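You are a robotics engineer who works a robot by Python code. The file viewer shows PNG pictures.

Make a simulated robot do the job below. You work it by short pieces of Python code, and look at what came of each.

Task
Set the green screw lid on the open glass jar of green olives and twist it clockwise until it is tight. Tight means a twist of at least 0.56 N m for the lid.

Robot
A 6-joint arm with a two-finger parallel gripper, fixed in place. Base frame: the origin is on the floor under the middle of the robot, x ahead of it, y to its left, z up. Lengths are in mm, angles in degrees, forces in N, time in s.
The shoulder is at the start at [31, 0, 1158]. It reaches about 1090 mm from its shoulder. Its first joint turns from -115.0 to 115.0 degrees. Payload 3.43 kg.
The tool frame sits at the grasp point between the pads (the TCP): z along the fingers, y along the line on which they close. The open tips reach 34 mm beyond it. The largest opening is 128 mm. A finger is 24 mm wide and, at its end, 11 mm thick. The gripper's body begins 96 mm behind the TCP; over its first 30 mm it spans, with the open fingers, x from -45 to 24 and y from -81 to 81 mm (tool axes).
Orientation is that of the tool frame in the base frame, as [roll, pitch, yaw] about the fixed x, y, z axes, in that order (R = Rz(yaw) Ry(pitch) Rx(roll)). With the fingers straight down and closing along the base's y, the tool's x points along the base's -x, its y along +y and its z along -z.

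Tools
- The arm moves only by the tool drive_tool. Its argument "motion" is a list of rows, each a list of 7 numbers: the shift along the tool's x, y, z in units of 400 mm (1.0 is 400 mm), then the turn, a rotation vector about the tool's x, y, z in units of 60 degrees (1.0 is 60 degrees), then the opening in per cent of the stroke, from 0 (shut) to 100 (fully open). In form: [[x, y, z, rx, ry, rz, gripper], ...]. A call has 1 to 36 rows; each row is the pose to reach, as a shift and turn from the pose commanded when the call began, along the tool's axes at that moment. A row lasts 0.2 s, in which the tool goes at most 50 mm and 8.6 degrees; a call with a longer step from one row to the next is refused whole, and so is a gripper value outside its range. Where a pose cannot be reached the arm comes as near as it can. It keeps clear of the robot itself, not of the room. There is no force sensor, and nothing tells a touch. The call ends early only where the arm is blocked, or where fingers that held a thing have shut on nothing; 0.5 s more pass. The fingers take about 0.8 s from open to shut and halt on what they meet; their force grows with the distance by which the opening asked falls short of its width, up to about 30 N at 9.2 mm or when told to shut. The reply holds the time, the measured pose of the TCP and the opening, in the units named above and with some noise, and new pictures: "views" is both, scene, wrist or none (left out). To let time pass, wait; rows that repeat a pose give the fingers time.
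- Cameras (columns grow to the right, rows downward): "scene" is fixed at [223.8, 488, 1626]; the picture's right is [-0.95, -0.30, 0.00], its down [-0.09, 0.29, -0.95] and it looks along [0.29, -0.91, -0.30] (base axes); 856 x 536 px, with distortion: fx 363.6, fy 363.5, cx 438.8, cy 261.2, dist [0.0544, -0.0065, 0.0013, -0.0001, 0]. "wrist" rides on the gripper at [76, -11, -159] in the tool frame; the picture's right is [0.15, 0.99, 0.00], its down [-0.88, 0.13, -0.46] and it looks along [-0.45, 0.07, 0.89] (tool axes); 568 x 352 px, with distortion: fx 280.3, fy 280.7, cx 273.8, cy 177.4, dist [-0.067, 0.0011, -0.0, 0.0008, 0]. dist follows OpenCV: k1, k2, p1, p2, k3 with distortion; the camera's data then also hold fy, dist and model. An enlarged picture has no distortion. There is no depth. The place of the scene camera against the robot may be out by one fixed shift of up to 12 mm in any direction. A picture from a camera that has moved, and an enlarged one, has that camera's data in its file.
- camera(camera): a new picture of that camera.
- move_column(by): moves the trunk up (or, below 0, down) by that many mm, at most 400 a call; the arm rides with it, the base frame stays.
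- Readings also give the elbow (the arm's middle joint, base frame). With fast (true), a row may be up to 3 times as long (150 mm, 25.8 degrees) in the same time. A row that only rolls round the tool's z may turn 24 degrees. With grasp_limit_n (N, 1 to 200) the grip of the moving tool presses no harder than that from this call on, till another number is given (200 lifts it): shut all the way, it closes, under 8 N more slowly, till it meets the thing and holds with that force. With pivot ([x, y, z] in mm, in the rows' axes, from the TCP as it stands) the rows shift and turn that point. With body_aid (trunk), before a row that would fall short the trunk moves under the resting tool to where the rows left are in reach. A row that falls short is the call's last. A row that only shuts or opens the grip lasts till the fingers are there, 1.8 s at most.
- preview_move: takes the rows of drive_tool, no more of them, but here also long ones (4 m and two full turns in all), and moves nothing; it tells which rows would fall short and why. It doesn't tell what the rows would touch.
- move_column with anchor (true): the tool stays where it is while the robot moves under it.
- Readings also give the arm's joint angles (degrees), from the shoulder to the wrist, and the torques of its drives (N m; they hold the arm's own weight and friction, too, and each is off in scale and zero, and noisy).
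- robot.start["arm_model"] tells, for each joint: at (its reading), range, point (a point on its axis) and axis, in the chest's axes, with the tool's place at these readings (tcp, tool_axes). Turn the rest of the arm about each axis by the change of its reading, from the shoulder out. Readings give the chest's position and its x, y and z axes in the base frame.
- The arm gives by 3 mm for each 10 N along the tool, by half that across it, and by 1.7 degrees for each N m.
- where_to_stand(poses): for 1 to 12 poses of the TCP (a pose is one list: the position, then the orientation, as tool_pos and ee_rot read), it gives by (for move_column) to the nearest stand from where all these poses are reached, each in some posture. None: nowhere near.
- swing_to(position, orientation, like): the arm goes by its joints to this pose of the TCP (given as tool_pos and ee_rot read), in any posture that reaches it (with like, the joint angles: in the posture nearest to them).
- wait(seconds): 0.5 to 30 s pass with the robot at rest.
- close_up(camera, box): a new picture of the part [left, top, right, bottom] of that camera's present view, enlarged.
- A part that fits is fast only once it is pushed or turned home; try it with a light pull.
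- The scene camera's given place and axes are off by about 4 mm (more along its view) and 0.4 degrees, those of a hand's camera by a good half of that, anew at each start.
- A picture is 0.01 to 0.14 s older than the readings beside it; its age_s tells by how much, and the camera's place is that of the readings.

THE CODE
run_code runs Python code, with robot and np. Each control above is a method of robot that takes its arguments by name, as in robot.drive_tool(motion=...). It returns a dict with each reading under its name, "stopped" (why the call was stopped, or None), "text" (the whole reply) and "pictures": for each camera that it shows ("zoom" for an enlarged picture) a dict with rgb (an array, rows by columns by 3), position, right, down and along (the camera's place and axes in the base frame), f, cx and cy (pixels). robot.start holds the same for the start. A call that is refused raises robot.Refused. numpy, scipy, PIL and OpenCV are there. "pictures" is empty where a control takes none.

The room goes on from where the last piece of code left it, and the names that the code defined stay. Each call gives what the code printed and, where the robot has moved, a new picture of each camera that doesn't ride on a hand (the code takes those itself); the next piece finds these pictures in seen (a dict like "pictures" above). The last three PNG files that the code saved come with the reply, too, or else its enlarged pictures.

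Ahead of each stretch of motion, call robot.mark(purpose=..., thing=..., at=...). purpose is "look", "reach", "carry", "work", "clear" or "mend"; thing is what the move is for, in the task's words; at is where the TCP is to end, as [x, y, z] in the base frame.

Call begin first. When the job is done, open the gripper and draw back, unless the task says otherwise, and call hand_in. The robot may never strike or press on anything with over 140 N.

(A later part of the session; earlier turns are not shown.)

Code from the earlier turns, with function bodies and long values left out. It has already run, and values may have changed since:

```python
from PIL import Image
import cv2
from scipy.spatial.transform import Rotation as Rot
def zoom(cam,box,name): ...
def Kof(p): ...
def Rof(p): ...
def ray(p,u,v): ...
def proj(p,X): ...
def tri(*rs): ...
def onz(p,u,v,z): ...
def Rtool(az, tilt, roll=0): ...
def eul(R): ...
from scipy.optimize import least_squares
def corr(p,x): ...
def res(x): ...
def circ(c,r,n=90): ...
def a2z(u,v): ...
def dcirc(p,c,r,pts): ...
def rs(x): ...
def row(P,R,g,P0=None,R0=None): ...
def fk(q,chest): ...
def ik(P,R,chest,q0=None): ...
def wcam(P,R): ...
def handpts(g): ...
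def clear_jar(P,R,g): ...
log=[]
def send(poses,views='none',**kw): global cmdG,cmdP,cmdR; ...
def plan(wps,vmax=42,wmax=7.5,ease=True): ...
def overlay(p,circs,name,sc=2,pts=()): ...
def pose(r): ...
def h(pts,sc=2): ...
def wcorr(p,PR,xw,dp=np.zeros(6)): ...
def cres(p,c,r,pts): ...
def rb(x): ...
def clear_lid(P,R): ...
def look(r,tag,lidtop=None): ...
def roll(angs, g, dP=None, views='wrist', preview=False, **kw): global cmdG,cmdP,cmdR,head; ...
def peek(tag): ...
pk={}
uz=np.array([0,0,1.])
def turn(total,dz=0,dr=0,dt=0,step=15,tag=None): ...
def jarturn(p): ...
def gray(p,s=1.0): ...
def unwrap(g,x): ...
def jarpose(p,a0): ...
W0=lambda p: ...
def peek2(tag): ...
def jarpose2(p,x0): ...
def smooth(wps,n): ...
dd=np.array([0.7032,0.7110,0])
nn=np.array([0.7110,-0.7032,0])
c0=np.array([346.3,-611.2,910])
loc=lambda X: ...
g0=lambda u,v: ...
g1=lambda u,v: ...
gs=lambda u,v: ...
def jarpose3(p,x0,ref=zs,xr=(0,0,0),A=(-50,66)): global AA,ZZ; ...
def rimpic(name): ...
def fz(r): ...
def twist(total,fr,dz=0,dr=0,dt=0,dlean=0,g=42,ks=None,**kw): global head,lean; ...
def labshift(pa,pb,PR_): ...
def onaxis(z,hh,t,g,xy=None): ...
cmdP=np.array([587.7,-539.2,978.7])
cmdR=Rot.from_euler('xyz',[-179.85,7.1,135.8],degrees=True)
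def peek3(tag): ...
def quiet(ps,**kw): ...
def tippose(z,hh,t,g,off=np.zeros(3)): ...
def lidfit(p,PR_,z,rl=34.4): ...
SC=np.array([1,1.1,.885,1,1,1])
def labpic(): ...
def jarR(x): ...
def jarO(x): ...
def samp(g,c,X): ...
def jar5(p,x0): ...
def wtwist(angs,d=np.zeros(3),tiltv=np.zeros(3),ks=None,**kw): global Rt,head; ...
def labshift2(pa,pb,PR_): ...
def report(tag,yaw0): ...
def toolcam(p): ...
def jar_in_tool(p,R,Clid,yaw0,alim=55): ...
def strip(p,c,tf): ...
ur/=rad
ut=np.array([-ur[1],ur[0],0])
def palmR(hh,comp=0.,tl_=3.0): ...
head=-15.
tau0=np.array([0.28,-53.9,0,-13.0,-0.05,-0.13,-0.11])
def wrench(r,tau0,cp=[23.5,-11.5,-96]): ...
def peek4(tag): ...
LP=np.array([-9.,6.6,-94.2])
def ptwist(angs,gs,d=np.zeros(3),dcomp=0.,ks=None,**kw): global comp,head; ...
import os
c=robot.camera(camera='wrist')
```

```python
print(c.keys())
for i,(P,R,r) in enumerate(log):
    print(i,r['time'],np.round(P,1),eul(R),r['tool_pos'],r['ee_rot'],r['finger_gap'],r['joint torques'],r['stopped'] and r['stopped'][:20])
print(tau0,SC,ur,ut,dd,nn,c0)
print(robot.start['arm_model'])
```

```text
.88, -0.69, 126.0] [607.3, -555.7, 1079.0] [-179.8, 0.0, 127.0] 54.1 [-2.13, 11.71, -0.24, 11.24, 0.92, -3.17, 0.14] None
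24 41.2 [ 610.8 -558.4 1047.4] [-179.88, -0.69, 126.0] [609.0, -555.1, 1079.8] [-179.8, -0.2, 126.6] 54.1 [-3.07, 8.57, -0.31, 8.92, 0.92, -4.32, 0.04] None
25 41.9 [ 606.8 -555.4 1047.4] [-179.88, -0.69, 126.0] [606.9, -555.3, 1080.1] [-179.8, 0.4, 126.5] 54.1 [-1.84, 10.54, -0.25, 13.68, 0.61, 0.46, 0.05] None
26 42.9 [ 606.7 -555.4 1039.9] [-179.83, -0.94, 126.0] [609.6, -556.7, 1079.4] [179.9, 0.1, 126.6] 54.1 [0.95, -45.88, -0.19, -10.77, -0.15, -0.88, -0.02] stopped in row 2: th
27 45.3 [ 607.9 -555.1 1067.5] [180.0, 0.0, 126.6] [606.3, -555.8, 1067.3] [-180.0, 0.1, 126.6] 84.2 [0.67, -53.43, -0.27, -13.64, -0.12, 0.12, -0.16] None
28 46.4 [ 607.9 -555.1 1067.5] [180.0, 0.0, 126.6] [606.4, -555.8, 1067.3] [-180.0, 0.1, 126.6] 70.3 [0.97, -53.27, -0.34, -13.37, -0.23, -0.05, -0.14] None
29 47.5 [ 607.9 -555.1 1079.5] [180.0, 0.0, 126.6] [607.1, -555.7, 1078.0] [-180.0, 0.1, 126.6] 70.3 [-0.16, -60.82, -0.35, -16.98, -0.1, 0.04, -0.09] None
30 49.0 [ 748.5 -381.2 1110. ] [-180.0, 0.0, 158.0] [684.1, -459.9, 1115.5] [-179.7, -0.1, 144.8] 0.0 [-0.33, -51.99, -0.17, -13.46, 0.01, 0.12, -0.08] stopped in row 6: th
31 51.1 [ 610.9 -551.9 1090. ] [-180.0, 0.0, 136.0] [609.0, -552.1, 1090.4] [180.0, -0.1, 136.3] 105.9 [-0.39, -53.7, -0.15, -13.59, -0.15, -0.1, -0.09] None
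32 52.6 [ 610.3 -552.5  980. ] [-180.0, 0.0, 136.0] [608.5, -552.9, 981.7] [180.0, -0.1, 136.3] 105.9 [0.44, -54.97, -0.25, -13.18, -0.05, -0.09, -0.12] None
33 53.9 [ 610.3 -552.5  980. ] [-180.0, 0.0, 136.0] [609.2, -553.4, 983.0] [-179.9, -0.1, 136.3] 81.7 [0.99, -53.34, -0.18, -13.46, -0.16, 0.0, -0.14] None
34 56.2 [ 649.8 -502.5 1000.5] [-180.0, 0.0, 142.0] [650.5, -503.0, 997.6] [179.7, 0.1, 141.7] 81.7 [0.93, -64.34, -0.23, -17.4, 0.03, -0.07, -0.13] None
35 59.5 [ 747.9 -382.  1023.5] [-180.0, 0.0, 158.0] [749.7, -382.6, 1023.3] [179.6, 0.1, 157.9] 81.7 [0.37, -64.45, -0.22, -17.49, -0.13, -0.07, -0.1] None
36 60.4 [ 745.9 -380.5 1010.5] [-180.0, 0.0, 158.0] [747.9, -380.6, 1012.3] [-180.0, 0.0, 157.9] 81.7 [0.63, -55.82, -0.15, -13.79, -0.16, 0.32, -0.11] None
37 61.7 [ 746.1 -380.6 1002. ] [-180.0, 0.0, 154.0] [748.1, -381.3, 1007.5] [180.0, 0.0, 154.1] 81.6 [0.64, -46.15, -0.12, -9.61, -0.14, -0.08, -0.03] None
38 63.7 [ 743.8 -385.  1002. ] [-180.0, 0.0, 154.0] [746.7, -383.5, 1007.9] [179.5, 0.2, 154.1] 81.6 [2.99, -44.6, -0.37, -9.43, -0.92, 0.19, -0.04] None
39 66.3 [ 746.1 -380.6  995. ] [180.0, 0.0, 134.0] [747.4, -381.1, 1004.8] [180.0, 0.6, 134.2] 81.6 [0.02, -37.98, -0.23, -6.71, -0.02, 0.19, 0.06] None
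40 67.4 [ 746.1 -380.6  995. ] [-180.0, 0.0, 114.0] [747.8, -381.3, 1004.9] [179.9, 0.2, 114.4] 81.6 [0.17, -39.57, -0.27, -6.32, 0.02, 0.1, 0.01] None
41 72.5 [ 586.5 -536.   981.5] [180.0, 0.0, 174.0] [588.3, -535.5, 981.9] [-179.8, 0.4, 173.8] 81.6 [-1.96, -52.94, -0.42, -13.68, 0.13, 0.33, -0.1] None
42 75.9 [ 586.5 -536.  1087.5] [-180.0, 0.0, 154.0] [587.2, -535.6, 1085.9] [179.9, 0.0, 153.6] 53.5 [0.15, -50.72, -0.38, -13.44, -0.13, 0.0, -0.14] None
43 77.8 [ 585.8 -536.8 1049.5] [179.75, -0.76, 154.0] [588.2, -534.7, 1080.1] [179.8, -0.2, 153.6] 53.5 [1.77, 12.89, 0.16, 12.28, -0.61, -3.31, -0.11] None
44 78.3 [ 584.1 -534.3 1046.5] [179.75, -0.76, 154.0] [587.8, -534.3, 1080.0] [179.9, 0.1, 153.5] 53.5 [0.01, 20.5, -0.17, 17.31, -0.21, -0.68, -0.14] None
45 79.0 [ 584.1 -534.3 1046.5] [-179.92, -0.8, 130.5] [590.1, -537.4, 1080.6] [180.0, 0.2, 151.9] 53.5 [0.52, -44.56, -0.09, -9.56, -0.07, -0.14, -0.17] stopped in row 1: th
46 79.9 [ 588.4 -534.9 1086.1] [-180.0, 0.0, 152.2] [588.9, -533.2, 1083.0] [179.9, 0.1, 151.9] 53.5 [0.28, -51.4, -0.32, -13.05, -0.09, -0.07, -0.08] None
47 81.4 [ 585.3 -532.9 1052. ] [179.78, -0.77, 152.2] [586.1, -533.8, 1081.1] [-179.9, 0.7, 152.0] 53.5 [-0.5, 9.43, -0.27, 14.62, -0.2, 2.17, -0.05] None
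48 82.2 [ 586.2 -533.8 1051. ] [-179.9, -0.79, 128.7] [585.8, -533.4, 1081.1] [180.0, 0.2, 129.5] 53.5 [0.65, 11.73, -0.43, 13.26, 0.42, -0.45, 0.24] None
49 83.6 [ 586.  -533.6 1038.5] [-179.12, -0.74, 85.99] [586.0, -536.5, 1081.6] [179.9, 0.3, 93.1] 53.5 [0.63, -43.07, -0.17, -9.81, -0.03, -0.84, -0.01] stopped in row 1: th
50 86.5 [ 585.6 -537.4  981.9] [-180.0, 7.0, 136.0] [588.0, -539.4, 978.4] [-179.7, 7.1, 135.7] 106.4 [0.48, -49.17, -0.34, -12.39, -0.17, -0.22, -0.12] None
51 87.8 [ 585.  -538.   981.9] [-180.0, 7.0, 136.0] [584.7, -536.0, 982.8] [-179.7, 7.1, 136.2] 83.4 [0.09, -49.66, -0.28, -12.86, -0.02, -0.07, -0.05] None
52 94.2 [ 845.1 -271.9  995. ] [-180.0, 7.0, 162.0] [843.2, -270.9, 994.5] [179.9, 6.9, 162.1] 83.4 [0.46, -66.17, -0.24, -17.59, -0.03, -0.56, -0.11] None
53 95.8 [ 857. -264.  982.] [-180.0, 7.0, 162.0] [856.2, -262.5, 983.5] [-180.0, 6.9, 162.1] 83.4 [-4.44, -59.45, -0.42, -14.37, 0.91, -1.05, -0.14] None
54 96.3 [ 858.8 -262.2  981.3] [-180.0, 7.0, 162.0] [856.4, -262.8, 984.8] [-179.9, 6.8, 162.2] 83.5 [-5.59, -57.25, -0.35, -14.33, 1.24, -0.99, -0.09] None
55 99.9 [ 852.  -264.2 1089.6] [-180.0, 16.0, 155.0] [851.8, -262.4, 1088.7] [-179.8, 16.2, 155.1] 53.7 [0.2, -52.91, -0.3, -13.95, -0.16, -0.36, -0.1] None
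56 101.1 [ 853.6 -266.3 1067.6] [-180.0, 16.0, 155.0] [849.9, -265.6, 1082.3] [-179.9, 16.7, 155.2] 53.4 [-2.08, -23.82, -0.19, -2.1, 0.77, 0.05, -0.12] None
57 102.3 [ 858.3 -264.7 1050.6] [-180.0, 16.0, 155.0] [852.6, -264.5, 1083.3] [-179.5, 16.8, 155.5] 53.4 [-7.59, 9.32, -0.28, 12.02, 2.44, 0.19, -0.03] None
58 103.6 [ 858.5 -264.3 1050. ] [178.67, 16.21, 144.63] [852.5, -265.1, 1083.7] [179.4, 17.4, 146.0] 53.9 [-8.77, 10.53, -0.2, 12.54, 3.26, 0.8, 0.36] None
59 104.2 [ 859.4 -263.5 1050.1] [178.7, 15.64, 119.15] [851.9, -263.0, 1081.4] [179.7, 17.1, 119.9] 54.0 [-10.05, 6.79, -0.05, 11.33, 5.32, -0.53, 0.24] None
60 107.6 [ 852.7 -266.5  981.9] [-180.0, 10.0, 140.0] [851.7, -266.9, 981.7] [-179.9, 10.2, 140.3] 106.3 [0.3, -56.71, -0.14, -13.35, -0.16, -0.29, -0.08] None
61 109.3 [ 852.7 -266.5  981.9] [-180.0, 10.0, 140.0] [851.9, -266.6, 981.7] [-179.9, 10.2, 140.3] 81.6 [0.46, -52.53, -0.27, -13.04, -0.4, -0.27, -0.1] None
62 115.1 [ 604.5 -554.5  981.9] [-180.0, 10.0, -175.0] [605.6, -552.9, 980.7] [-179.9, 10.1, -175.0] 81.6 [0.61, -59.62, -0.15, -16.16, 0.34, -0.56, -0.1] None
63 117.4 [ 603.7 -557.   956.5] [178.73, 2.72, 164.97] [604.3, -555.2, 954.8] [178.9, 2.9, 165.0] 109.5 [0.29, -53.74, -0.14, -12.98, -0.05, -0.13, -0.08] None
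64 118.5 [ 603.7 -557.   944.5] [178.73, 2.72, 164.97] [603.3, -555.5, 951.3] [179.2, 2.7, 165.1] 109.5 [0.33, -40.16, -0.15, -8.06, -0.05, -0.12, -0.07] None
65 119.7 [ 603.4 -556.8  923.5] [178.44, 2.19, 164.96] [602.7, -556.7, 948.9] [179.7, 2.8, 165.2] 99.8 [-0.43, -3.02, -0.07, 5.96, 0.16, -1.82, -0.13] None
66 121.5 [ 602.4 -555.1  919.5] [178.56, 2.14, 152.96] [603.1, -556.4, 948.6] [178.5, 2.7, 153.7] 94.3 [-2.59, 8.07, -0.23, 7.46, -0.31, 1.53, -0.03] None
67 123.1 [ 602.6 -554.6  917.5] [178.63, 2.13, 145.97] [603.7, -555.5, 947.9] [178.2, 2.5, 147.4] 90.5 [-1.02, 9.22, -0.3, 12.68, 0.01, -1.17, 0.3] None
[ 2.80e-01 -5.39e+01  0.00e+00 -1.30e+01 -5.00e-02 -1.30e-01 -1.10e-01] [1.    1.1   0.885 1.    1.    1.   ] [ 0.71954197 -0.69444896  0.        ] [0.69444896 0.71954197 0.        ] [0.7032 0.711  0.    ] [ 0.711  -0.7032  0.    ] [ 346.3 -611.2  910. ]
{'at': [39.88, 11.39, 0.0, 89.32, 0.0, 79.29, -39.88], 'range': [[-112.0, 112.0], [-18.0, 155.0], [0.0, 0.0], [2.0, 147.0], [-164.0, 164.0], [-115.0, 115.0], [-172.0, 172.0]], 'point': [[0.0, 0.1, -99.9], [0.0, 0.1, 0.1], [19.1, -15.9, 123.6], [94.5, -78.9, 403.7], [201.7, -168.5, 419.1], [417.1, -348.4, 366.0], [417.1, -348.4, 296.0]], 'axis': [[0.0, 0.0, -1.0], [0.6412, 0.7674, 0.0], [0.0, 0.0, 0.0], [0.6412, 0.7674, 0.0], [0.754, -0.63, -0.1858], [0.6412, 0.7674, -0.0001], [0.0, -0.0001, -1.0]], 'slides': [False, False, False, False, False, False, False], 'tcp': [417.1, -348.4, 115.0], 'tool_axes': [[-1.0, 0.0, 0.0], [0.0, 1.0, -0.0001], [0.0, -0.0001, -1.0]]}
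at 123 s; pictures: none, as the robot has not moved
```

```python
def ikq(P,R,q0,ch):
    idx=[0,1,3,4,5,6]
    def f(x):
        q=q0.copy();q[idx]=x;P2,R2=fk(q,ch)[:2]
        return np.r_[P2-P,200*(R2*R.inv()).as_rotvec()]
    s=least_squares(f,q0[idx]);q=q0.copy();q[idx]=s.x;return q
for i,(P,R,r) in enumerate(log):
    if r['stopped']: continue
    q=np.array(r['joint angles']);ch=np.array(r['chest position'])
    qc=ikq(P,R,q,ch);qm=ikq(np.array(r['tool_pos']),Rot.from_euler('xyz',r['ee_rot'],degrees=True),q,ch)
    print(i,r['time'],'yaw',round(eul(R)[2]),'dz %.0f'%(r['tool_pos'][2]-P[2]),r['finger_gap'],(qc-q)[[0,1,3,4,5,6]].round(1),'%.1f'%(qc-qm)[6],(np.array(r['joint torques'])-tau0)[[0,4,5,6]].round(2))
```

```text
0 2.1 yaw 140 dz 1 128.1 [-0.2 -0.3  0.4 -0.3 -0.3  0.3] 0.2 [-0.56 -0.07 -0.24 -0.03]
1 4.8 yaw 132 dz -1 90.8 [ 0.  -0.1  0.3  0.1 -0.2 -0. ] -0.0 [ 0.35  0.   -0.46 -0.02]
2 6.2 yaw 132 dz -1 90.8 [ 0.  -0.4  0.8  0.1 -0.7  0. ] -0.0 [ 0.23  0.04 -0.5  -0.03]
3 7.5 yaw 132 dz -1 69.9 [ 0.  -0.3  0.5  0.1 -0.5  0. ] -0.2 [ 0.16 -0.03 -0.51 -0.04]
4 10.6 yaw -160 dz -1 69.9 [-0.   0.2 -0.5 -0.1  0.   0.1] 0.1 [ 0.2   0.51 -0.09  0.01]
5 11.7 yaw -160 dz 1 69.9 [ 0.  -0.1  0.1 -0.  -0.2 -0.1] -0.1 [-0.13  0.51 -0.1   0.  ]
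6 12.9 yaw -160 dz 4 69.9 [-0.   0.3  0.1 -0.1 -0.3 -0. ] 0.0 [ 0.79 -0.16 -0.84 -0.02]
7 16.2 yaw 110 dz 4 69.9 [-0.   0.3 -0.2  0.3  0.2 -0.1] 0.0 [-1.77  0.49  0.45  0.04]
8 18.4 yaw 130 dz 1 91.9 [-0.   0.1 -0.3 -0.1  0.1  0. ] 0.1 [ 0.18  0.03  0.04 -0.01]
9 20.5 yaw -57 dz -1 91.9 [ 0.1 -0.2  0.3  0.2 -0.2 -0.1] -0.2 [0.17 0.02 0.01 0.06]
10 22.0 yaw -57 dz -0 70.3 [ 0.1 -0.2  0.2  0.1 -0.2 -0.2] -0.1 [ 0.23 -0.11 -0.05 -0.06]
11 22.7 yaw -57 dz 6 70.3 [ 0.1 -0.1  0.8  0.2 -0.7 -0.2] -0.2 [0.02 0.05 0.59 0.  ]
12 24.5 yaw -117 dz 11 70.3 [ 0.1  0.7 -0.1  0.2  0.1  0.1] -0.0 [ 0.49 -0.21  1.33  0.03]
13 26.2 yaw 153 dz 11 70.2 [ 0.1  0.7 -0.2  0.1  0.1  0.4] 0.4 [ 1.64 -0.35  0.82  0.04]
14 27.3 yaw 117 dz 12 70.1 [-0.1  0.7  0.1 -0.2 -0.4  0.9] 0.6 [ 2.33 -0.29  0.66  0.15]
15 27.9 yaw 113 dz 10 70.1 [ 0.   0.6  0.1 -0.1 -0.3  0.5] 0.5 [ 0.88 -0.48  0.31  0.18]
16 30.9 yaw 146 dz 0 70.1 [-0.1  0.  -0.  -0.1  0.2 -0. ] 0.1 [ 1.04 -0.3   0.31 -0.05]
17 33.2 yaw 146 dz -0 54.3 [-0.1 -0.1  0.3  0.1 -0.   0.1] 0.0 [-0.14 -0.06  0.13 -0.02]
18 34.4 yaw 146 dz 13 54.3 [-0.   0.4  1.2  0.  -1.2  0. ] -0.0 [-0.08 -0.15 -0.73  0.01]
19 35.2 yaw 146 dz 25 54.3 [ 0.   1.1  1.4  0.  -1.7 -0. ] -0.1 [-0.05 -0.04  1.3  -0.02]
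20 36.1 yaw 141 dz 25 54.3 [-0.   0.9  1.8  0.  -2.   0.8] 0.7 [-1.77  0.58  0.93  0.33]
21 37.4 yaw 136 dz 33 54.3 [ 0.1  1.7  1.   0.2 -1.8  0.8] 0.9 [-1.6   0.74  0.68  0.31]
22 40.0 yaw 126 dz 32 54.1 [ 0.   2.1  0.2  0.2 -1.3  1.3] 1.3 [-2.24  1.15 -0.32  0.43]
23 40.7 yaw 126 dz 32 54.1 [-0.1  2.1  0.2  0.1 -1.8  0.9] 1.0 [-2.41  0.97 -3.04  0.25]
24 41.2 yaw 126 dz 32 54.1 [ 0.1  2.3 -0.1  0.2 -1.9  0.5] 0.5 [-3.35  0.97 -4.19  0.15]
25 41.9 yaw 126 dz 33 54.1 [ 0.   1.8  0.7  0.1 -1.6  0.4] 0.4 [-2.12  0.66  0.59  0.16]
27 45.3 yaw 127 dz -0 84.2 [-0.1 -0.1 -0.1  0.   0.3  0. ] 0.1 [ 0.39 -0.07  0.25 -0.05]
28 46.4 yaw 127 dz -0 70.3 [-0.1 -0.   0.   0.   0.2  0. ] 0.1 [ 0.69 -0.18  0.08 -0.03]
29 47.5 yaw 127 dz -2 70.3 [-0.1 -0.1 -0.1  0.   0.3  0. ] 0.1 [-0.44 -0.05  0.17  0.02]
31 51.1 yaw 136 dz 0 105.9 [-0.   0.1 -0.2 -0.1 -0.   0.3] 0.4 [-0.67 -0.1   0.03  0.02]
32 52.6 yaw 136 dz 2 105.9 [-0.1  0.   0.2 -0.1 -0.3  0.4] 0.4 [ 0.16  0.    0.04 -0.01]
33 53.9 yaw 136 dz 3 81.7 [-0.1 -0.1  0.2  0.  -0.4  0.3] 0.3 [ 0.71 -0.11  0.13 -0.03]
34 56.2 yaw 142 dz -3 81.7 [-0.  -0.6  0.7 -0.4 -0.1 -0.1] -0.1 [ 0.65  0.08  0.06 -0.02]
35 59.5 yaw 158 dz -0 81.7 [-0.1 -1.   1.9 -0.4 -0.7  0.1] 0.1 [ 0.09 -0.08  0.06  0.01]
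36 60.4 yaw 158 dz 2 81.7 [ 0.  -0.7  1.6  0.  -0.8 -0.1] -0.2 [ 0.35 -0.11  0.45  0.  ]
37 61.7 yaw 154 dz 6 81.6 [-0.  -0.9  2.3 -0.1 -1.5 -0. ] 0.1 [ 0.36 -0.09  0.05  0.08]
38 63.7 yaw 154 dz 6 81.6 [ 0.1 -0.5  1.7 -0.6 -1.1  0.1] 0.2 [ 2.71 -0.87  0.32  0.07]
39 66.3 yaw 134 dz 10 81.6 [-0.   0.2  0.9  0.1 -0.5  0.1] 0.1 [-0.26  0.03  0.32  0.17]
40 67.4 yaw 114 dz 10 81.6 [-0.  -0.4  1.8  0.  -1.2  0.3] 0.4 [-0.11  0.07  0.23  0.12]
41 72.5 yaw 174 dz 0 81.6 [ 0.1 -0.   0.1 -0.1  0.4 -0.4] -0.3 [-2.24  0.18  0.46  0.01]
42 75.9 yaw 154 dz -2 53.5 [ 0.1 -0.1  0.  -0.1  0.2 -0.5] -0.4 [-0.13 -0.08  0.13 -0.03]
43 77.8 yaw 154 dz 31 53.5 [ 0.2  0.9  2.1 -0.1 -2.8 -0.5] -0.6 [ 1.49 -0.56 -3.18  0.  ]
44 78.3 yaw 154 dz 34 53.5 [ 0.1  1.2  2.4 -0.1 -2.5 -0.4] -0.6 [-0.27 -0.16 -0.55 -0.03]
46 79.9 yaw 152 dz -3 53.5 [-0.   0.  -0.3 -0.1  0.5 -0.2] -0.3 [ 0.   -0.04  0.06  0.03]
47 81.4 yaw 152 dz 29 53.5 [-0.2  2.  -0.  -0.2 -0.5 -0. ] -0.1 [-0.78 -0.15  2.3   0.06]
48 82.2 yaw 129 dz 30 53.5 [-0.1  1.9  0.4  0.  -1.3  0.7] 0.8 [ 0.37  0.47 -0.32  0.35]
50 86.5 yaw 136 dz -4 106.4 [ 0.1 -0.5  0.6  0.4  0.  -0.7] -0.7 [ 0.2  -0.12 -0.09 -0.01]
51 87.8 yaw 136 dz 1 83.4 [ 0.   0.1 -0.   0.3  0.  -0. ] -0.2 [-0.19  0.03  0.06  0.06]
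52 94.2 yaw 162 dz -0 83.4 [-0.   0.6 -1.2 -0.   0.4  0.2] 0.1 [ 0.18  0.02 -0.43  0.  ]
53 95.8 yaw 162 dz 2 83.4 [-0.   0.5 -0.7  0.1 -0.   0.2] 0.0 [-4.72  0.96 -0.92 -0.03]
54 96.3 yaw 162 dz 4 83.5 [-0.1  0.6 -0.8  0.1  0.   0.3] 0.2 [-5.87  1.29 -0.86  0.02]
55 99.9 yaw 155 dz -1 53.7 [ 0.2  0.4 -0.9  0.3  0.7 -0.2] -0.2 [-0.08 -0.11 -0.23  0.01]
56 101.1 yaw 155 dz 15 53.4 [ 0.1  1.6 -1.4  0.1  0.2  0. ] 0.1 [-2.36  0.82  0.18 -0.01]
57 102.3 yaw 155 dz 33 53.4 [ 0.2  2.8 -1.4  0.8 -0.9 -0. ] 0.3 [-7.87  2.49  0.32  0.08]
58 103.6 yaw 145 dz 34 53.9 [ 0.1  3.  -1.6  0.6 -0.4  1.2] 1.1 [-9.05  3.31  0.93  0.47]
59 104.2 yaw 119 dz 31 54.0 [ 0.4  3.  -1.8  1.7 -0.9  0. ] 0.0 [-10.33   5.37  -0.4    0.35]
60 107.6 yaw 140 dz -0 106.3 [-0.   0.7 -1.3  0.2  0.8  0.2] 0.2 [ 0.02 -0.11 -0.16  0.03]
61 109.3 yaw 140 dz -0 81.6 [-0.   0.6 -1.3  0.2  0.8  0.2] 0.2 [ 0.18 -0.35 -0.14  0.01]
62 115.1 yaw -175 dz -1 81.6 [ 0.1  0.2 -0.4 -0.1  0.4 -0.2] -0.1 [ 0.33  0.39 -0.43  0.01]
63 117.4 yaw 165 dz -2 109.5 [ 0.   0.1 -0.3 -0.   0.4 -0.1] -0.1 [0.01 0.   0.   0.03]
64 118.5 yaw 165 dz 7 109.5 [ 0.1  0.7 -0.3  0.4 -0.1 -0.2] -0.3 [0.05 0.   0.01 0.04]
65 119.7 yaw 165 dz 25 99.8 [ 0.2  2.5 -1.5  0.7  0.1 -0.4] -0.4 [-0.71  0.21 -1.69 -0.02]
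66 121.5 yaw 153 dz 29 94.3 [-0.1  1.7  0.5 -0.3 -1.9  0.8] 0.9 [-2.87 -0.26  1.66  0.08]
67 123.1 yaw 146 dz 30 90.5 [-0.1  1.7  0.9 -0.5 -2.5  1.6] 1.8 [-1.3   0.06 -1.04  0.41]
at 123 s; pictures: none, as the robot has not moved
```

```python
for i,(P,R,r) in enumerate(log[:24]):
    print(i,r['time'],np.round(P,1),eul(R),r['tool_pos'],r['ee_rot'],r['finger_gap'],r['joint torques'])
for i in range(2):
    r=robot.wait(seconds=0.5);print(r['time'],r['tool_pos'],r['ee_rot'],r['finger_gap'],r['joint angles']);wrench(r,tau0)
peek4(66);print(jarpose3(pk[66][1],[8,2,1],A=(-12,50)))
z=zoom('scene',[395,295,445,335],'s66.png')
```

```text
0 2.1 [ 520. -510. 1180.] [-180.0, 12.0, 140.0] [521.2, -510.4, 1180.8] [179.7, 11.9, 140.0] 128.1 [-0.28, -40.64, -0.14, -13.29, -0.12, -0.37, -0.14]
1 4.8 [ 606. -704.  995.] [-180.0, 22.0, 132.0] [605.6, -702.9, 994.3] [-179.9, 21.8, 132.1] 90.8 [0.63, -56.51, -0.01, -13.51, -0.05, -0.59, -0.13]
2 6.2 [ 618.9 -716.1  946.8] [-180.0, 22.0, 132.0] [619.8, -716.4, 945.8] [-179.9, 21.8, 132.1] 90.8 [0.51, -58.44, -0.4, -13.83, -0.01, -0.63, -0.14]
3 7.5 [ 618.9 -716.1  946.8] [-180.0, 22.0, 132.0] [619.5, -716.2, 946.0] [-179.9, 21.7, 132.0] 69.9 [0.44, -58.18, -0.07, -13.54, -0.08, -0.64, -0.15]
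4 10.6 [ 597.9 -561.  1090.6] [-180.0, 21.8, -160.0] [597.3, -559.7, 1089.8] [179.8, 21.8, -160.0] 69.9 [0.48, -50.85, -0.16, -13.49, 0.46, -0.22, -0.1]
5 11.7 [ 597.4 -561.7 1080.5] [-180.0, 21.8, -160.0] [598.2, -560.8, 1081.5] [179.8, 21.8, -160.0] 69.9 [0.15, -51.63, -0.29, -13.12, 0.46, -0.23, -0.11]
6 12.9 [ 596.8 -561.7 1067.5] [-180.0, 21.8, -160.0] [597.5, -559.5, 1071.5] [179.9, 22.0, -159.9] 69.9 [1.07, -42.3, -0.3, -10.15, -0.21, -0.97, -0.13]
7 16.2 [ 604.3 -545.9 1067. ] [180.0, 21.8, 110.0] [603.6, -547.0, 1070.7] [179.9, 22.3, 110.1] 69.9 [-1.49, -37.98, -0.27, -9.4, 0.44, 0.32, -0.07]
8 18.4 [ 608.  -556.5 1070.5] [180.0, 0.0, 130.0] [608.3, -555.0, 1071.1] [179.9, -0.1, 130.1] 91.9 [0.46, -52.8, -0.18, -13.0, -0.02, -0.09, -0.12]
9 20.5 [ 608.  -556.5 1070.5] [-180.0, 0.0, -57.0] [609.6, -555.2, 1069.6] [179.8, 0.1, -57.0] 91.9 [0.45, -54.77, -0.22, -13.49, -0.03, -0.12, -0.05]
10 22.0 [ 607.  -557.2 1070.5] [-180.0, 0.0, -57.0] [608.2, -557.0, 1070.2] [179.8, 0.1, -57.0] 70.3 [0.51, -53.49, -0.28, -13.44, -0.16, -0.18, -0.17]
11 22.7 [ 606.1 -556.3 1064.5] [-180.0, 0.0, -57.0] [608.1, -556.9, 1070.1] [179.9, -0.1, -57.1] 70.3 [0.3, -41.09, -0.17, -7.5, 0.0, 0.46, -0.11]
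12 24.5 [ 605.8 -556.  1058.8] [-180.0, 0.0, -117.0] [607.2, -554.5, 1069.4] [-179.4, -0.4, -116.8] 70.3 [0.77, -32.4, -0.13, -3.22, -0.26, 1.2, -0.08]
13 26.2 [ 606.7 -556.9 1056.7] [-180.0, 0.0, 153.0] [608.6, -556.7, 1067.9] [-179.8, 0.6, 153.5] 70.2 [1.92, -31.31, -0.26, -3.32, -0.4, 0.69, -0.07]
14 27.3 [ 607.3 -556.7 1052.3] [180.0, 0.0, 117.0] [609.2, -555.3, 1064.1] [179.8, 0.3, 117.7] 70.1 [2.61, -30.21, -0.18, -3.84, -0.34, 0.53, 0.04]
15 27.9 [ 607.8 -556.6 1052.7] [180.0, 0.0, 113.0] [609.0, -555.4, 1062.8] [179.7, 0.3, 113.5] 70.1 [1.16, -32.11, -0.51, -5.69, -0.53, 0.18, 0.07]
16 30.9 [ 607.8 -556.6 1062.4] [-180.0, 0.0, 146.0] [609.3, -556.2, 1062.5] [179.8, 0.2, 146.1] 70.1 [1.32, -50.51, -0.4, -11.78, -0.35, 0.18, -0.16]
17 33.2 [ 607.8 -556.6 1086.4] [-180.0, 0.0, 146.0] [607.9, -558.5, 1086.0] [-179.9, 0.0, 146.0] 54.3 [0.14, -53.71, -0.09, -13.51, -0.11, 0.0, -0.13]
18 34.4 [ 608.4 -556.  1066.4] [-180.0, 0.0, 146.0] [608.2, -555.8, 1079.9] [-179.9, 0.4, 146.0] 54.3 [0.2, -23.75, -0.14, -1.23, -0.2, -0.86, -0.1]
19 35.2 [ 607.7 -555.4 1054.4] [-180.0, 0.0, 146.0] [607.9, -555.6, 1079.8] [-179.9, 0.9, 145.9] 54.3 [0.23, -2.93, -0.38, 8.98, -0.09, 1.17, -0.13]
20 36.1 [ 607.7 -555.4 1054.4] [-180.0, 0.0, 141.0] [607.7, -555.7, 1079.7] [-179.9, 0.7, 141.7] 54.3 [-1.49, -0.35, -0.31, 9.59, 0.53, 0.8, 0.22]
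21 37.4 [ 607.7 -555.4 1047.4] [-180.0, 0.0, 136.0] [606.5, -555.5, 1080.6] [-179.8, 1.0, 136.9] 54.3 [-1.32, 13.85, 0.04, 15.63, 0.69, 0.55, 0.2]
22 40.0 [ 607.8 -555.4 1047.4] [-179.88, -0.69, 126.0] [607.0, -555.5, 1079.0] [-179.9, 0.4, 127.3] 54.1 [-1.96, 11.67, -0.12, 13.18, 1.1, -0.45, 0.32]
23 40.7 [ 609.4 -557.  1047.4] [-179.88, -0.69, 126.0] [607.3, -555.7, 1079.0] [-179.8, 0.0, 127.0] 54.1 [-2.13, 11.71, -0.24, 11.24, 0.92, -3.17, 0.14]
123.6 [603.7, -555.4, 947.9] [178.2, 2.3, 147.2] 90.4 [44.8, 61.6, 0.0, 51.2, 2.4, 65.5, -12.9]
 F [  2.1  -7.  -70.7] |F| 71 radial 6.4 tang -3.6 M [-0.13  0.12 -0.5 ] dtau [-1.34 57.64 29.88 -0.1  -2.26  0.41]
124.2 [603.7, -555.4, 947.9] [178.2, 2.3, 146.8] 90.4 [44.8, 61.6, 0.0, 51.2, 2.4, 65.5, -12.6]
 F [  3.4  -7.8 -72.2] |F| 73 radial 7.8 tang -3.3 M [-0.12  0.12 -0.53] dtau [-1.280e+00  5.700e+01  3.051e+01  2.000e-02 -2.530e+00  4.200e-01]
(array([ 9.38,  1.56, -0.13]), 0.07)
at 124 s; pictures: scene, p66.png, s66.png
```

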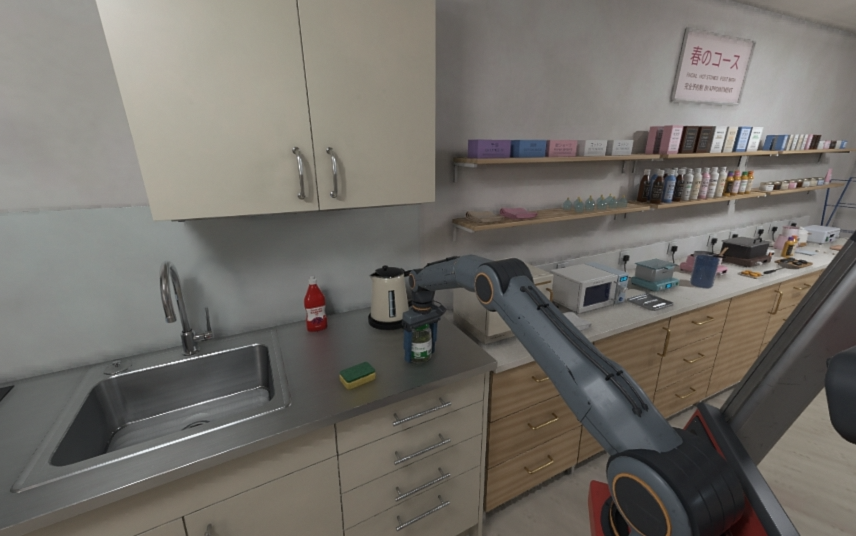

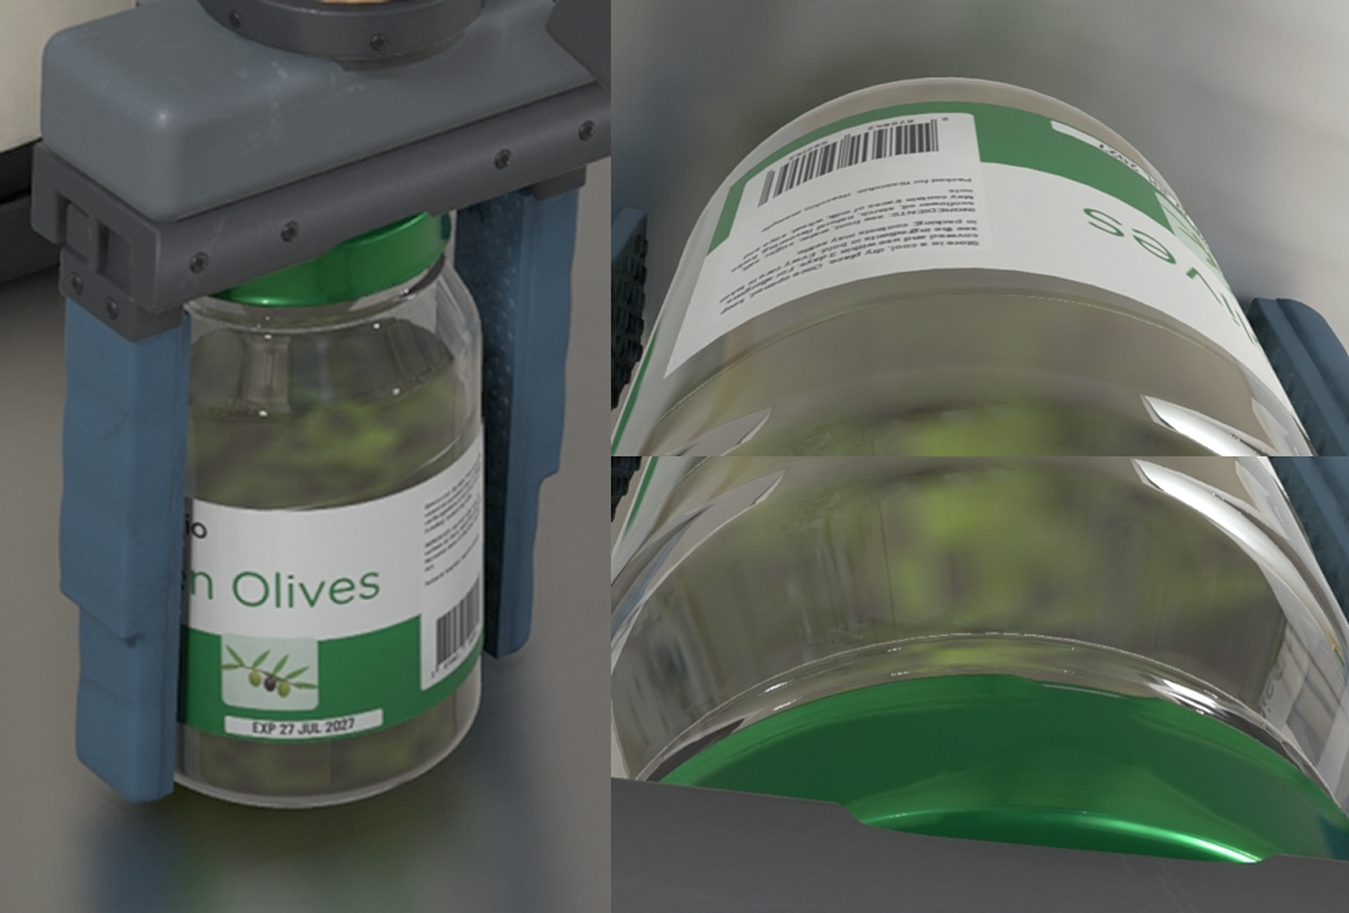

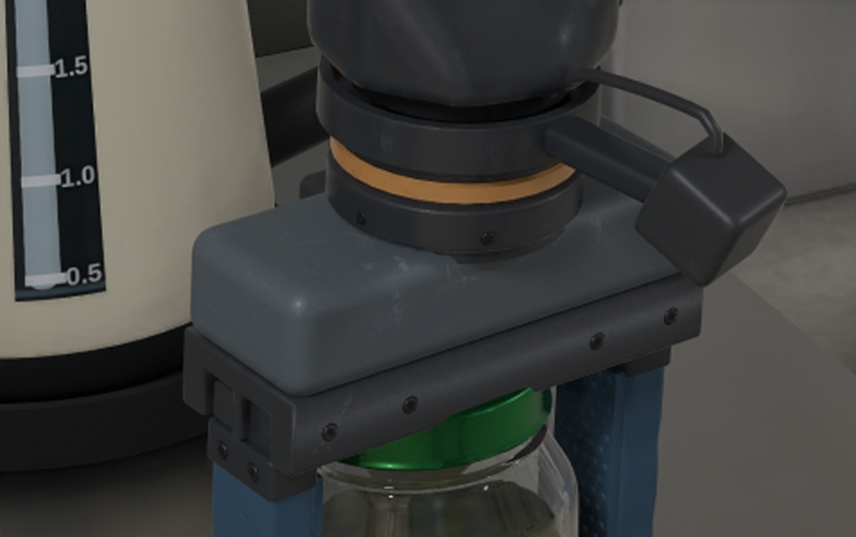

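```python
print(sorted(k for k in pk.keys() if isinstance(k,int)),[k for k in pk.keys() if not isinstance(k,int)])
print(sorted(os.listdir('.')))
ks=[k for k in (60,61,62,64,66) if k in pk]
im=np.vstack([pk[k][0]['rgb'][150:340] for k in ks]);im=np.clip(255*(im/255.)**0.7,0,255).astype(np.uint8)
Image.fromarray(cv2.resize(im,None,fx=1.6,fy=1.6,interpolation=cv2.INTER_CUBIC)).save('cmp.png');print(ks)
```

```text
[11, 12, 13, 14, 15, 16, 17, 18, 19, 20, 21, 22, 23, 24, 25, 26, 27, 28, 29, 30, 31, 32, 33, 34, 35, 36, 37, 38, 39, 40, 41, 42, 43, 44, 45, 46, 47, 48, 51, 52, 53, 54, 55, 56, 57, 58, 59, 60, 61, 62, 63, 64, 65, 66] []
['.link', '.mark', '.new', '.shown', 'a.png', 'd.png', 'gap.png', 'lab.png', 'now.json', 'o1.png', 'o1b.png', 'o2.png', 'o2b.png', 'o3.png', 'p11.png', 'p12.png', 'p13.png', 'p14.png', 'p15.png', 'p16.png', 'p17.png', 'p18.png', 'p19.png', 'p20.png', 'p21.png', 'p22.png', 'p23.png', 'p24.png', 'p25.png', 'p26.png', 'p27.png', 'p28.png', 'p29.png', 'p30.png', 'p31.png', 'p32.png', 'p33.png', 'p34.png', 'p35.png', 'p36.png', 'p37.png', 'p38.png', 'p39.png', 'p40.png', 'p41.png', 'p42.png', 'p43.png', 'p44.png', 'p45.png', 'p46.png', 'p47.png', 'p48.png', 'p51.png', 'p52.png', 'p53.png', 'p54.png', 'p55.png', 'p55b.png', 'p56.png', 'p57.png', 'p58.png', 'p59.png', 'p60.png', 'p61.png', 'p62.png', 'p63.png', 'p64.png', 'p65.png', 'p66.png', 'pics', 'printed.txt', 'rim40.png', 'rim42.png', 'rim44.png', 'rim45.png', 'rim46.png', 'rim47.png', 'rim55.png', 'rim56.png', 'rim57.png', 's10.png', 's31.png', 's50.png', 's6.png', 's63.png', 's66.png', 's7.png', 's8.png', 's9.png', 'sp0.png', 'sp1.png', 'sp2.png', 'sp3.png', 'sp4.png', 'sp5.png', 'strips.png', 'w0.png', 'w1.png', 'w10.png', 'w1j.png', 'w1l.png', 'w1m.png', 'w1s.png', 'w2.png', 'w2l.png', 'w2m.png',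 'w31.png', 'w3l.png', 'w4l.png', 'w50.png', 'w5b.png', 'w5l.png', 'w5m.png', 'w63.png', 'w9.png', 'wfl.png', 'wfr.png', 'ww.png', 'z1.png', 'za.png', 'zb.png', 'zc.png', 'zc2.png', 'zf.png', 'zf1.png', 'zf2.png', 'zf3.png', 'zf4.png', 'zf5.png', 'zg1.png', 'zh.png', 'zk.png', 'zkw.png', 'zp.png', 'zp2.png', 'zs.png', 'zsk.png', 'zsp.png', 'zw.png', 'zw2.png', 'zwp.png', 'zz.png']
[60, 61, 62, 64, 66]
at 124 s; pictures: cmp.png
```

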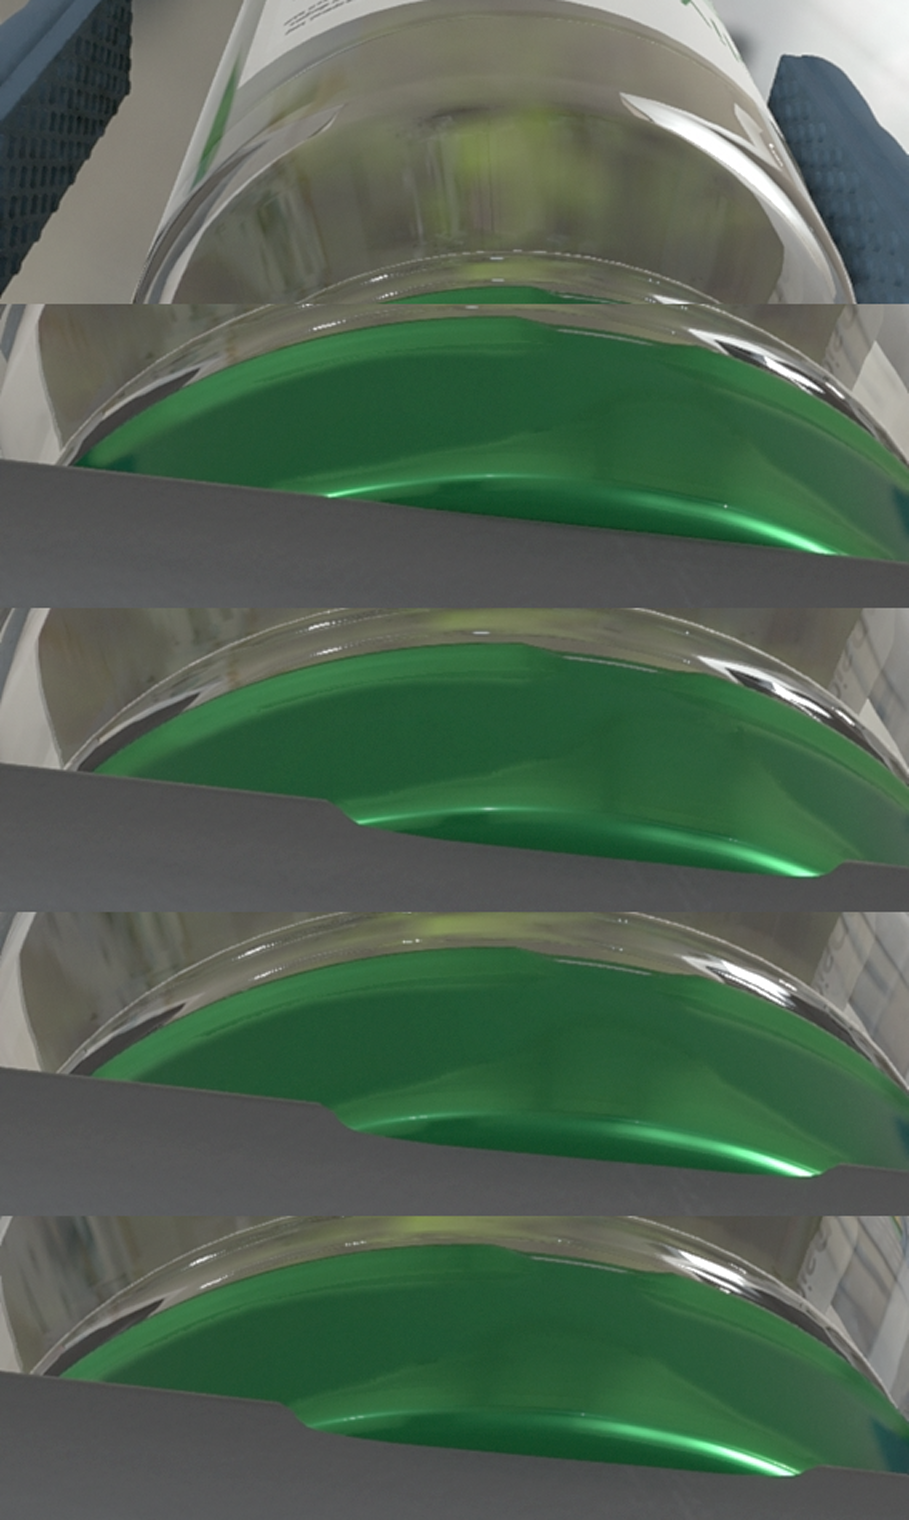

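```python
ims=[Image.open('p%d.png'%k).resize((640,int(640*Image.open('p%d.png'%k).size[1]/Image.open('p%d.png'%k).size[0]))) for k in (35,36,37,38,39,40)]
H=max(i.size[1] for i in ims);M=Image.new('RGB',(1280,3*H))
for j,i in enumerate(ims): M.paste(i,((j%2)*640,(j//2)*H))
M.save('cmp.png')
z=zoom('scene',[280,250,520,420],'s67.png')
Image.open('sp2.png').save('cmp2.png')
```

```text
at 124 s; pictures: cmp.png, s67.png, cmp2.png
```

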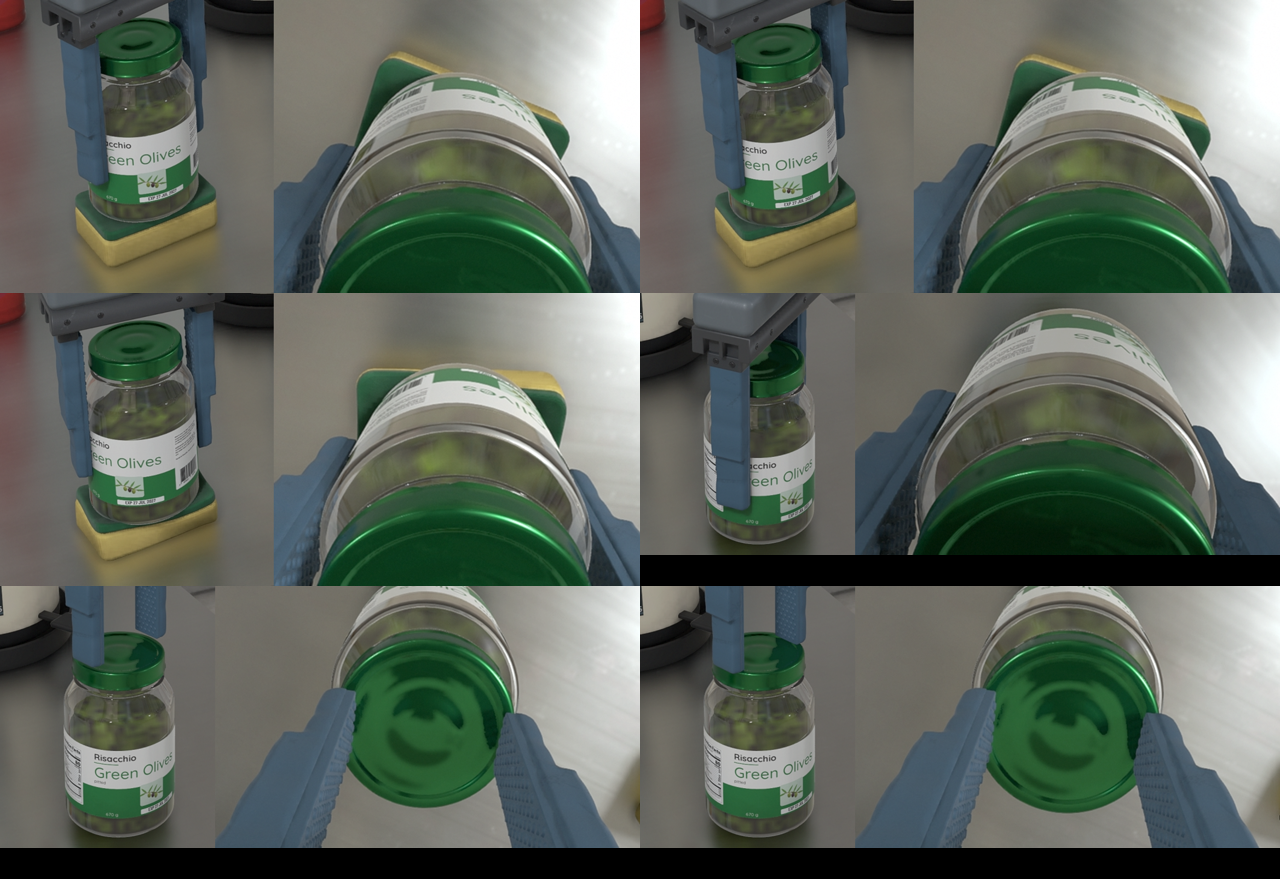

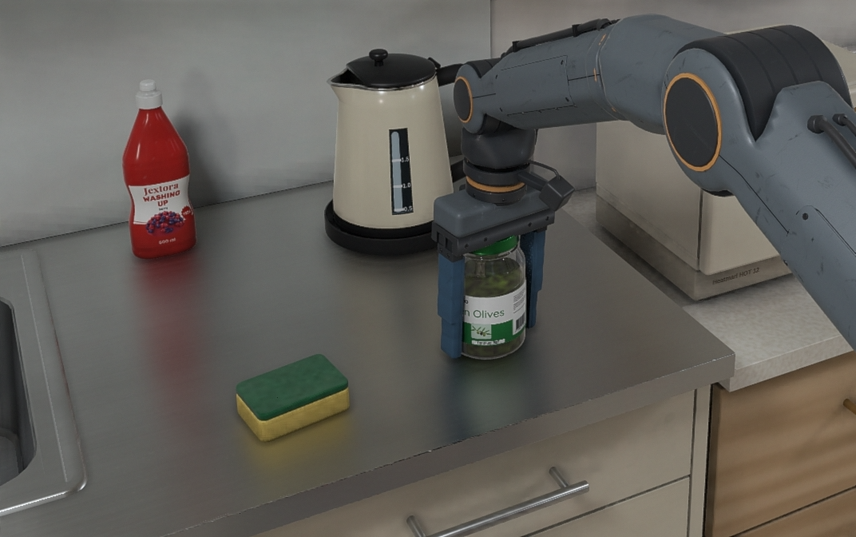

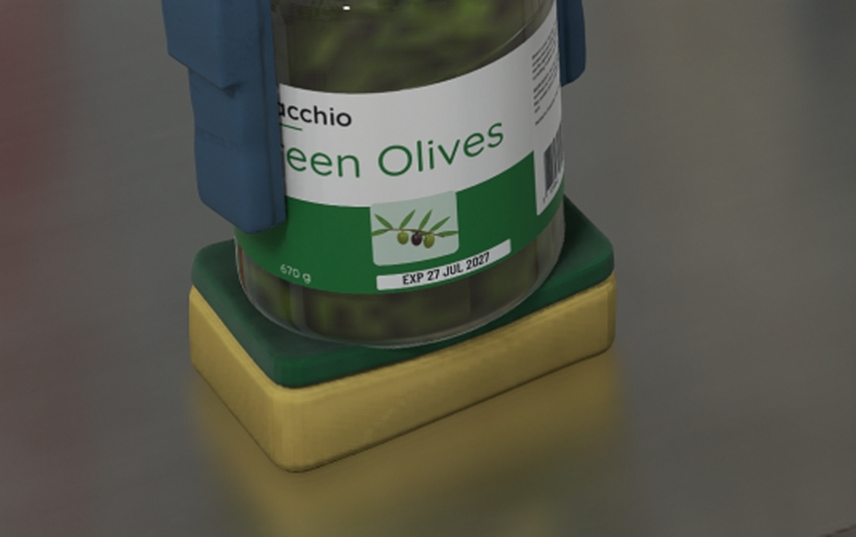

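```python
Ra=Rot.from_euler('xyz',[178.2,2.35,146.9],degrees=True);Pa=np.array([603.7,-555.4,947.9])
Cl=Pa+Ra.apply([-7.3,5.4,-96.5]);print('lid centre',Cl.round(1),'cmd lid pt',(cmdP+cmdR.apply(LP)).round(1))
Cl[:2]=0.5*(Cl[:2]+np.array([607.3+1.56,-556.7-0.13]))
Rold0=palmR(head,0.);Cold=cmdP+cmdR.apply(LP);LPold=LP.copy()
def palmR(hh,comp=0.,tl_=5.15,ld=14.):
    R0=Rtool(hh,0);low=R0.apply([np.cos(np.radians(ld)),-np.sin(np.radians(ld)),0])
    return Rot.from_rotvec(np.radians(comp)*ut)*Rot.from_rotvec(np.radians(tl_)*np.cross(uz,low))*R0
LP=np.array([-13.5,10.,-93.])
ps=[];g=107/1.275
for k in (0.2,0.55,0.85,1.):
    R=Rot.from_rotvec(np.radians(0.6*(1-k))*ut)*Rold0;C=Cold.copy();C[2]+=k*39.5
    ps.append((C-R.apply(LPold),R,g))
Pup,Rup=ps[-1][:2]
def posez(z,cp_):
    R=palmR(head,cp_);P=Cl-R.apply(LP);P[2]=z;return P,R
P1,R1=posez(957.5,0)
ps.append((0.5*(Pup+P1)+0.7*uz,Rot.from_rotvec(0.5*(R1*Rup.inv()).as_rotvec())*Rup,g));ps.append((P1,R1,g))
for z,cp_ in ((955,0),(948,.05),(938,.25),(928,.45),(921,.57),(919,.6)):
    ps.append((*posez(z,cp_),g))
for p in ps: print(p[0].round(1),eul(p[1]))
robot.mark(purpose='work',thing='green screw lid',at=[float(ps[-1][0][0]),float(ps[-1][0][1]),949.])
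r=quiet(ps);comp=0.6
peek4(68);print(jarpose3(pk[68][1],[9,2,0],A=(-12,50)))
```

```text
lid centre [ 607.8 -555.2 1044.7] cmd lid pt [ 609.5 -554.1 1012.1]
[ 602.7 -554.8  925.4] [178.65, 2.25, 145.97]
[ 602.9 -555.   939.2] [178.68, 2.45, 145.97]
[ 603.2 -555.2  951.1] [178.72, 2.63, 145.97]
[ 603.3 -555.3  957. ] [178.73, 2.72, 145.97]
[ 601.4 -557.5  957.9] [178.74, 3.86, 145.96]
[ 599.4 -559.7  957.5] [178.75, 5.0, 145.95]
[ 599.4 -559.7  955. ] [178.75, 5.0, 145.95]
[ 599.4 -559.6  948. ] [178.74, 4.95, 145.94]
[ 599.1 -559.4  938. ] [178.71, 4.75, 145.94]
[ 598.9 -559.1  928. ] [178.67, 4.55, 145.94]
[ 598.8 -559.   921. ] [178.65, 4.44, 145.94]
[ 598.7 -559.   919. ] [178.65, 4.41, 145.94]
t 126.7 loc [214.4 143.7 949.6] cmd [214.6 142.8 919. ] rot [179.0, 4.8, 145.9] gap 107.6 q [45.1, 59.2, 0.0, 55.8, 2.2, 60.5, -12.0] stopped None
 F [  0.3  -4.8 -65.8] |F| 66 radial 3.5 tang -3.3 M [-0.1   0.1  -0.08] dtau [-7.000e-01  5.694e+01  2.612e+01 -1.700e-01 -1.160e+00  2.000e-02]
  F_d -3.2 F_n 3.6
(array([10.62,  1.1 , -0.44]), 0.09)
at 127 s; pictures: scene, p68.png
```

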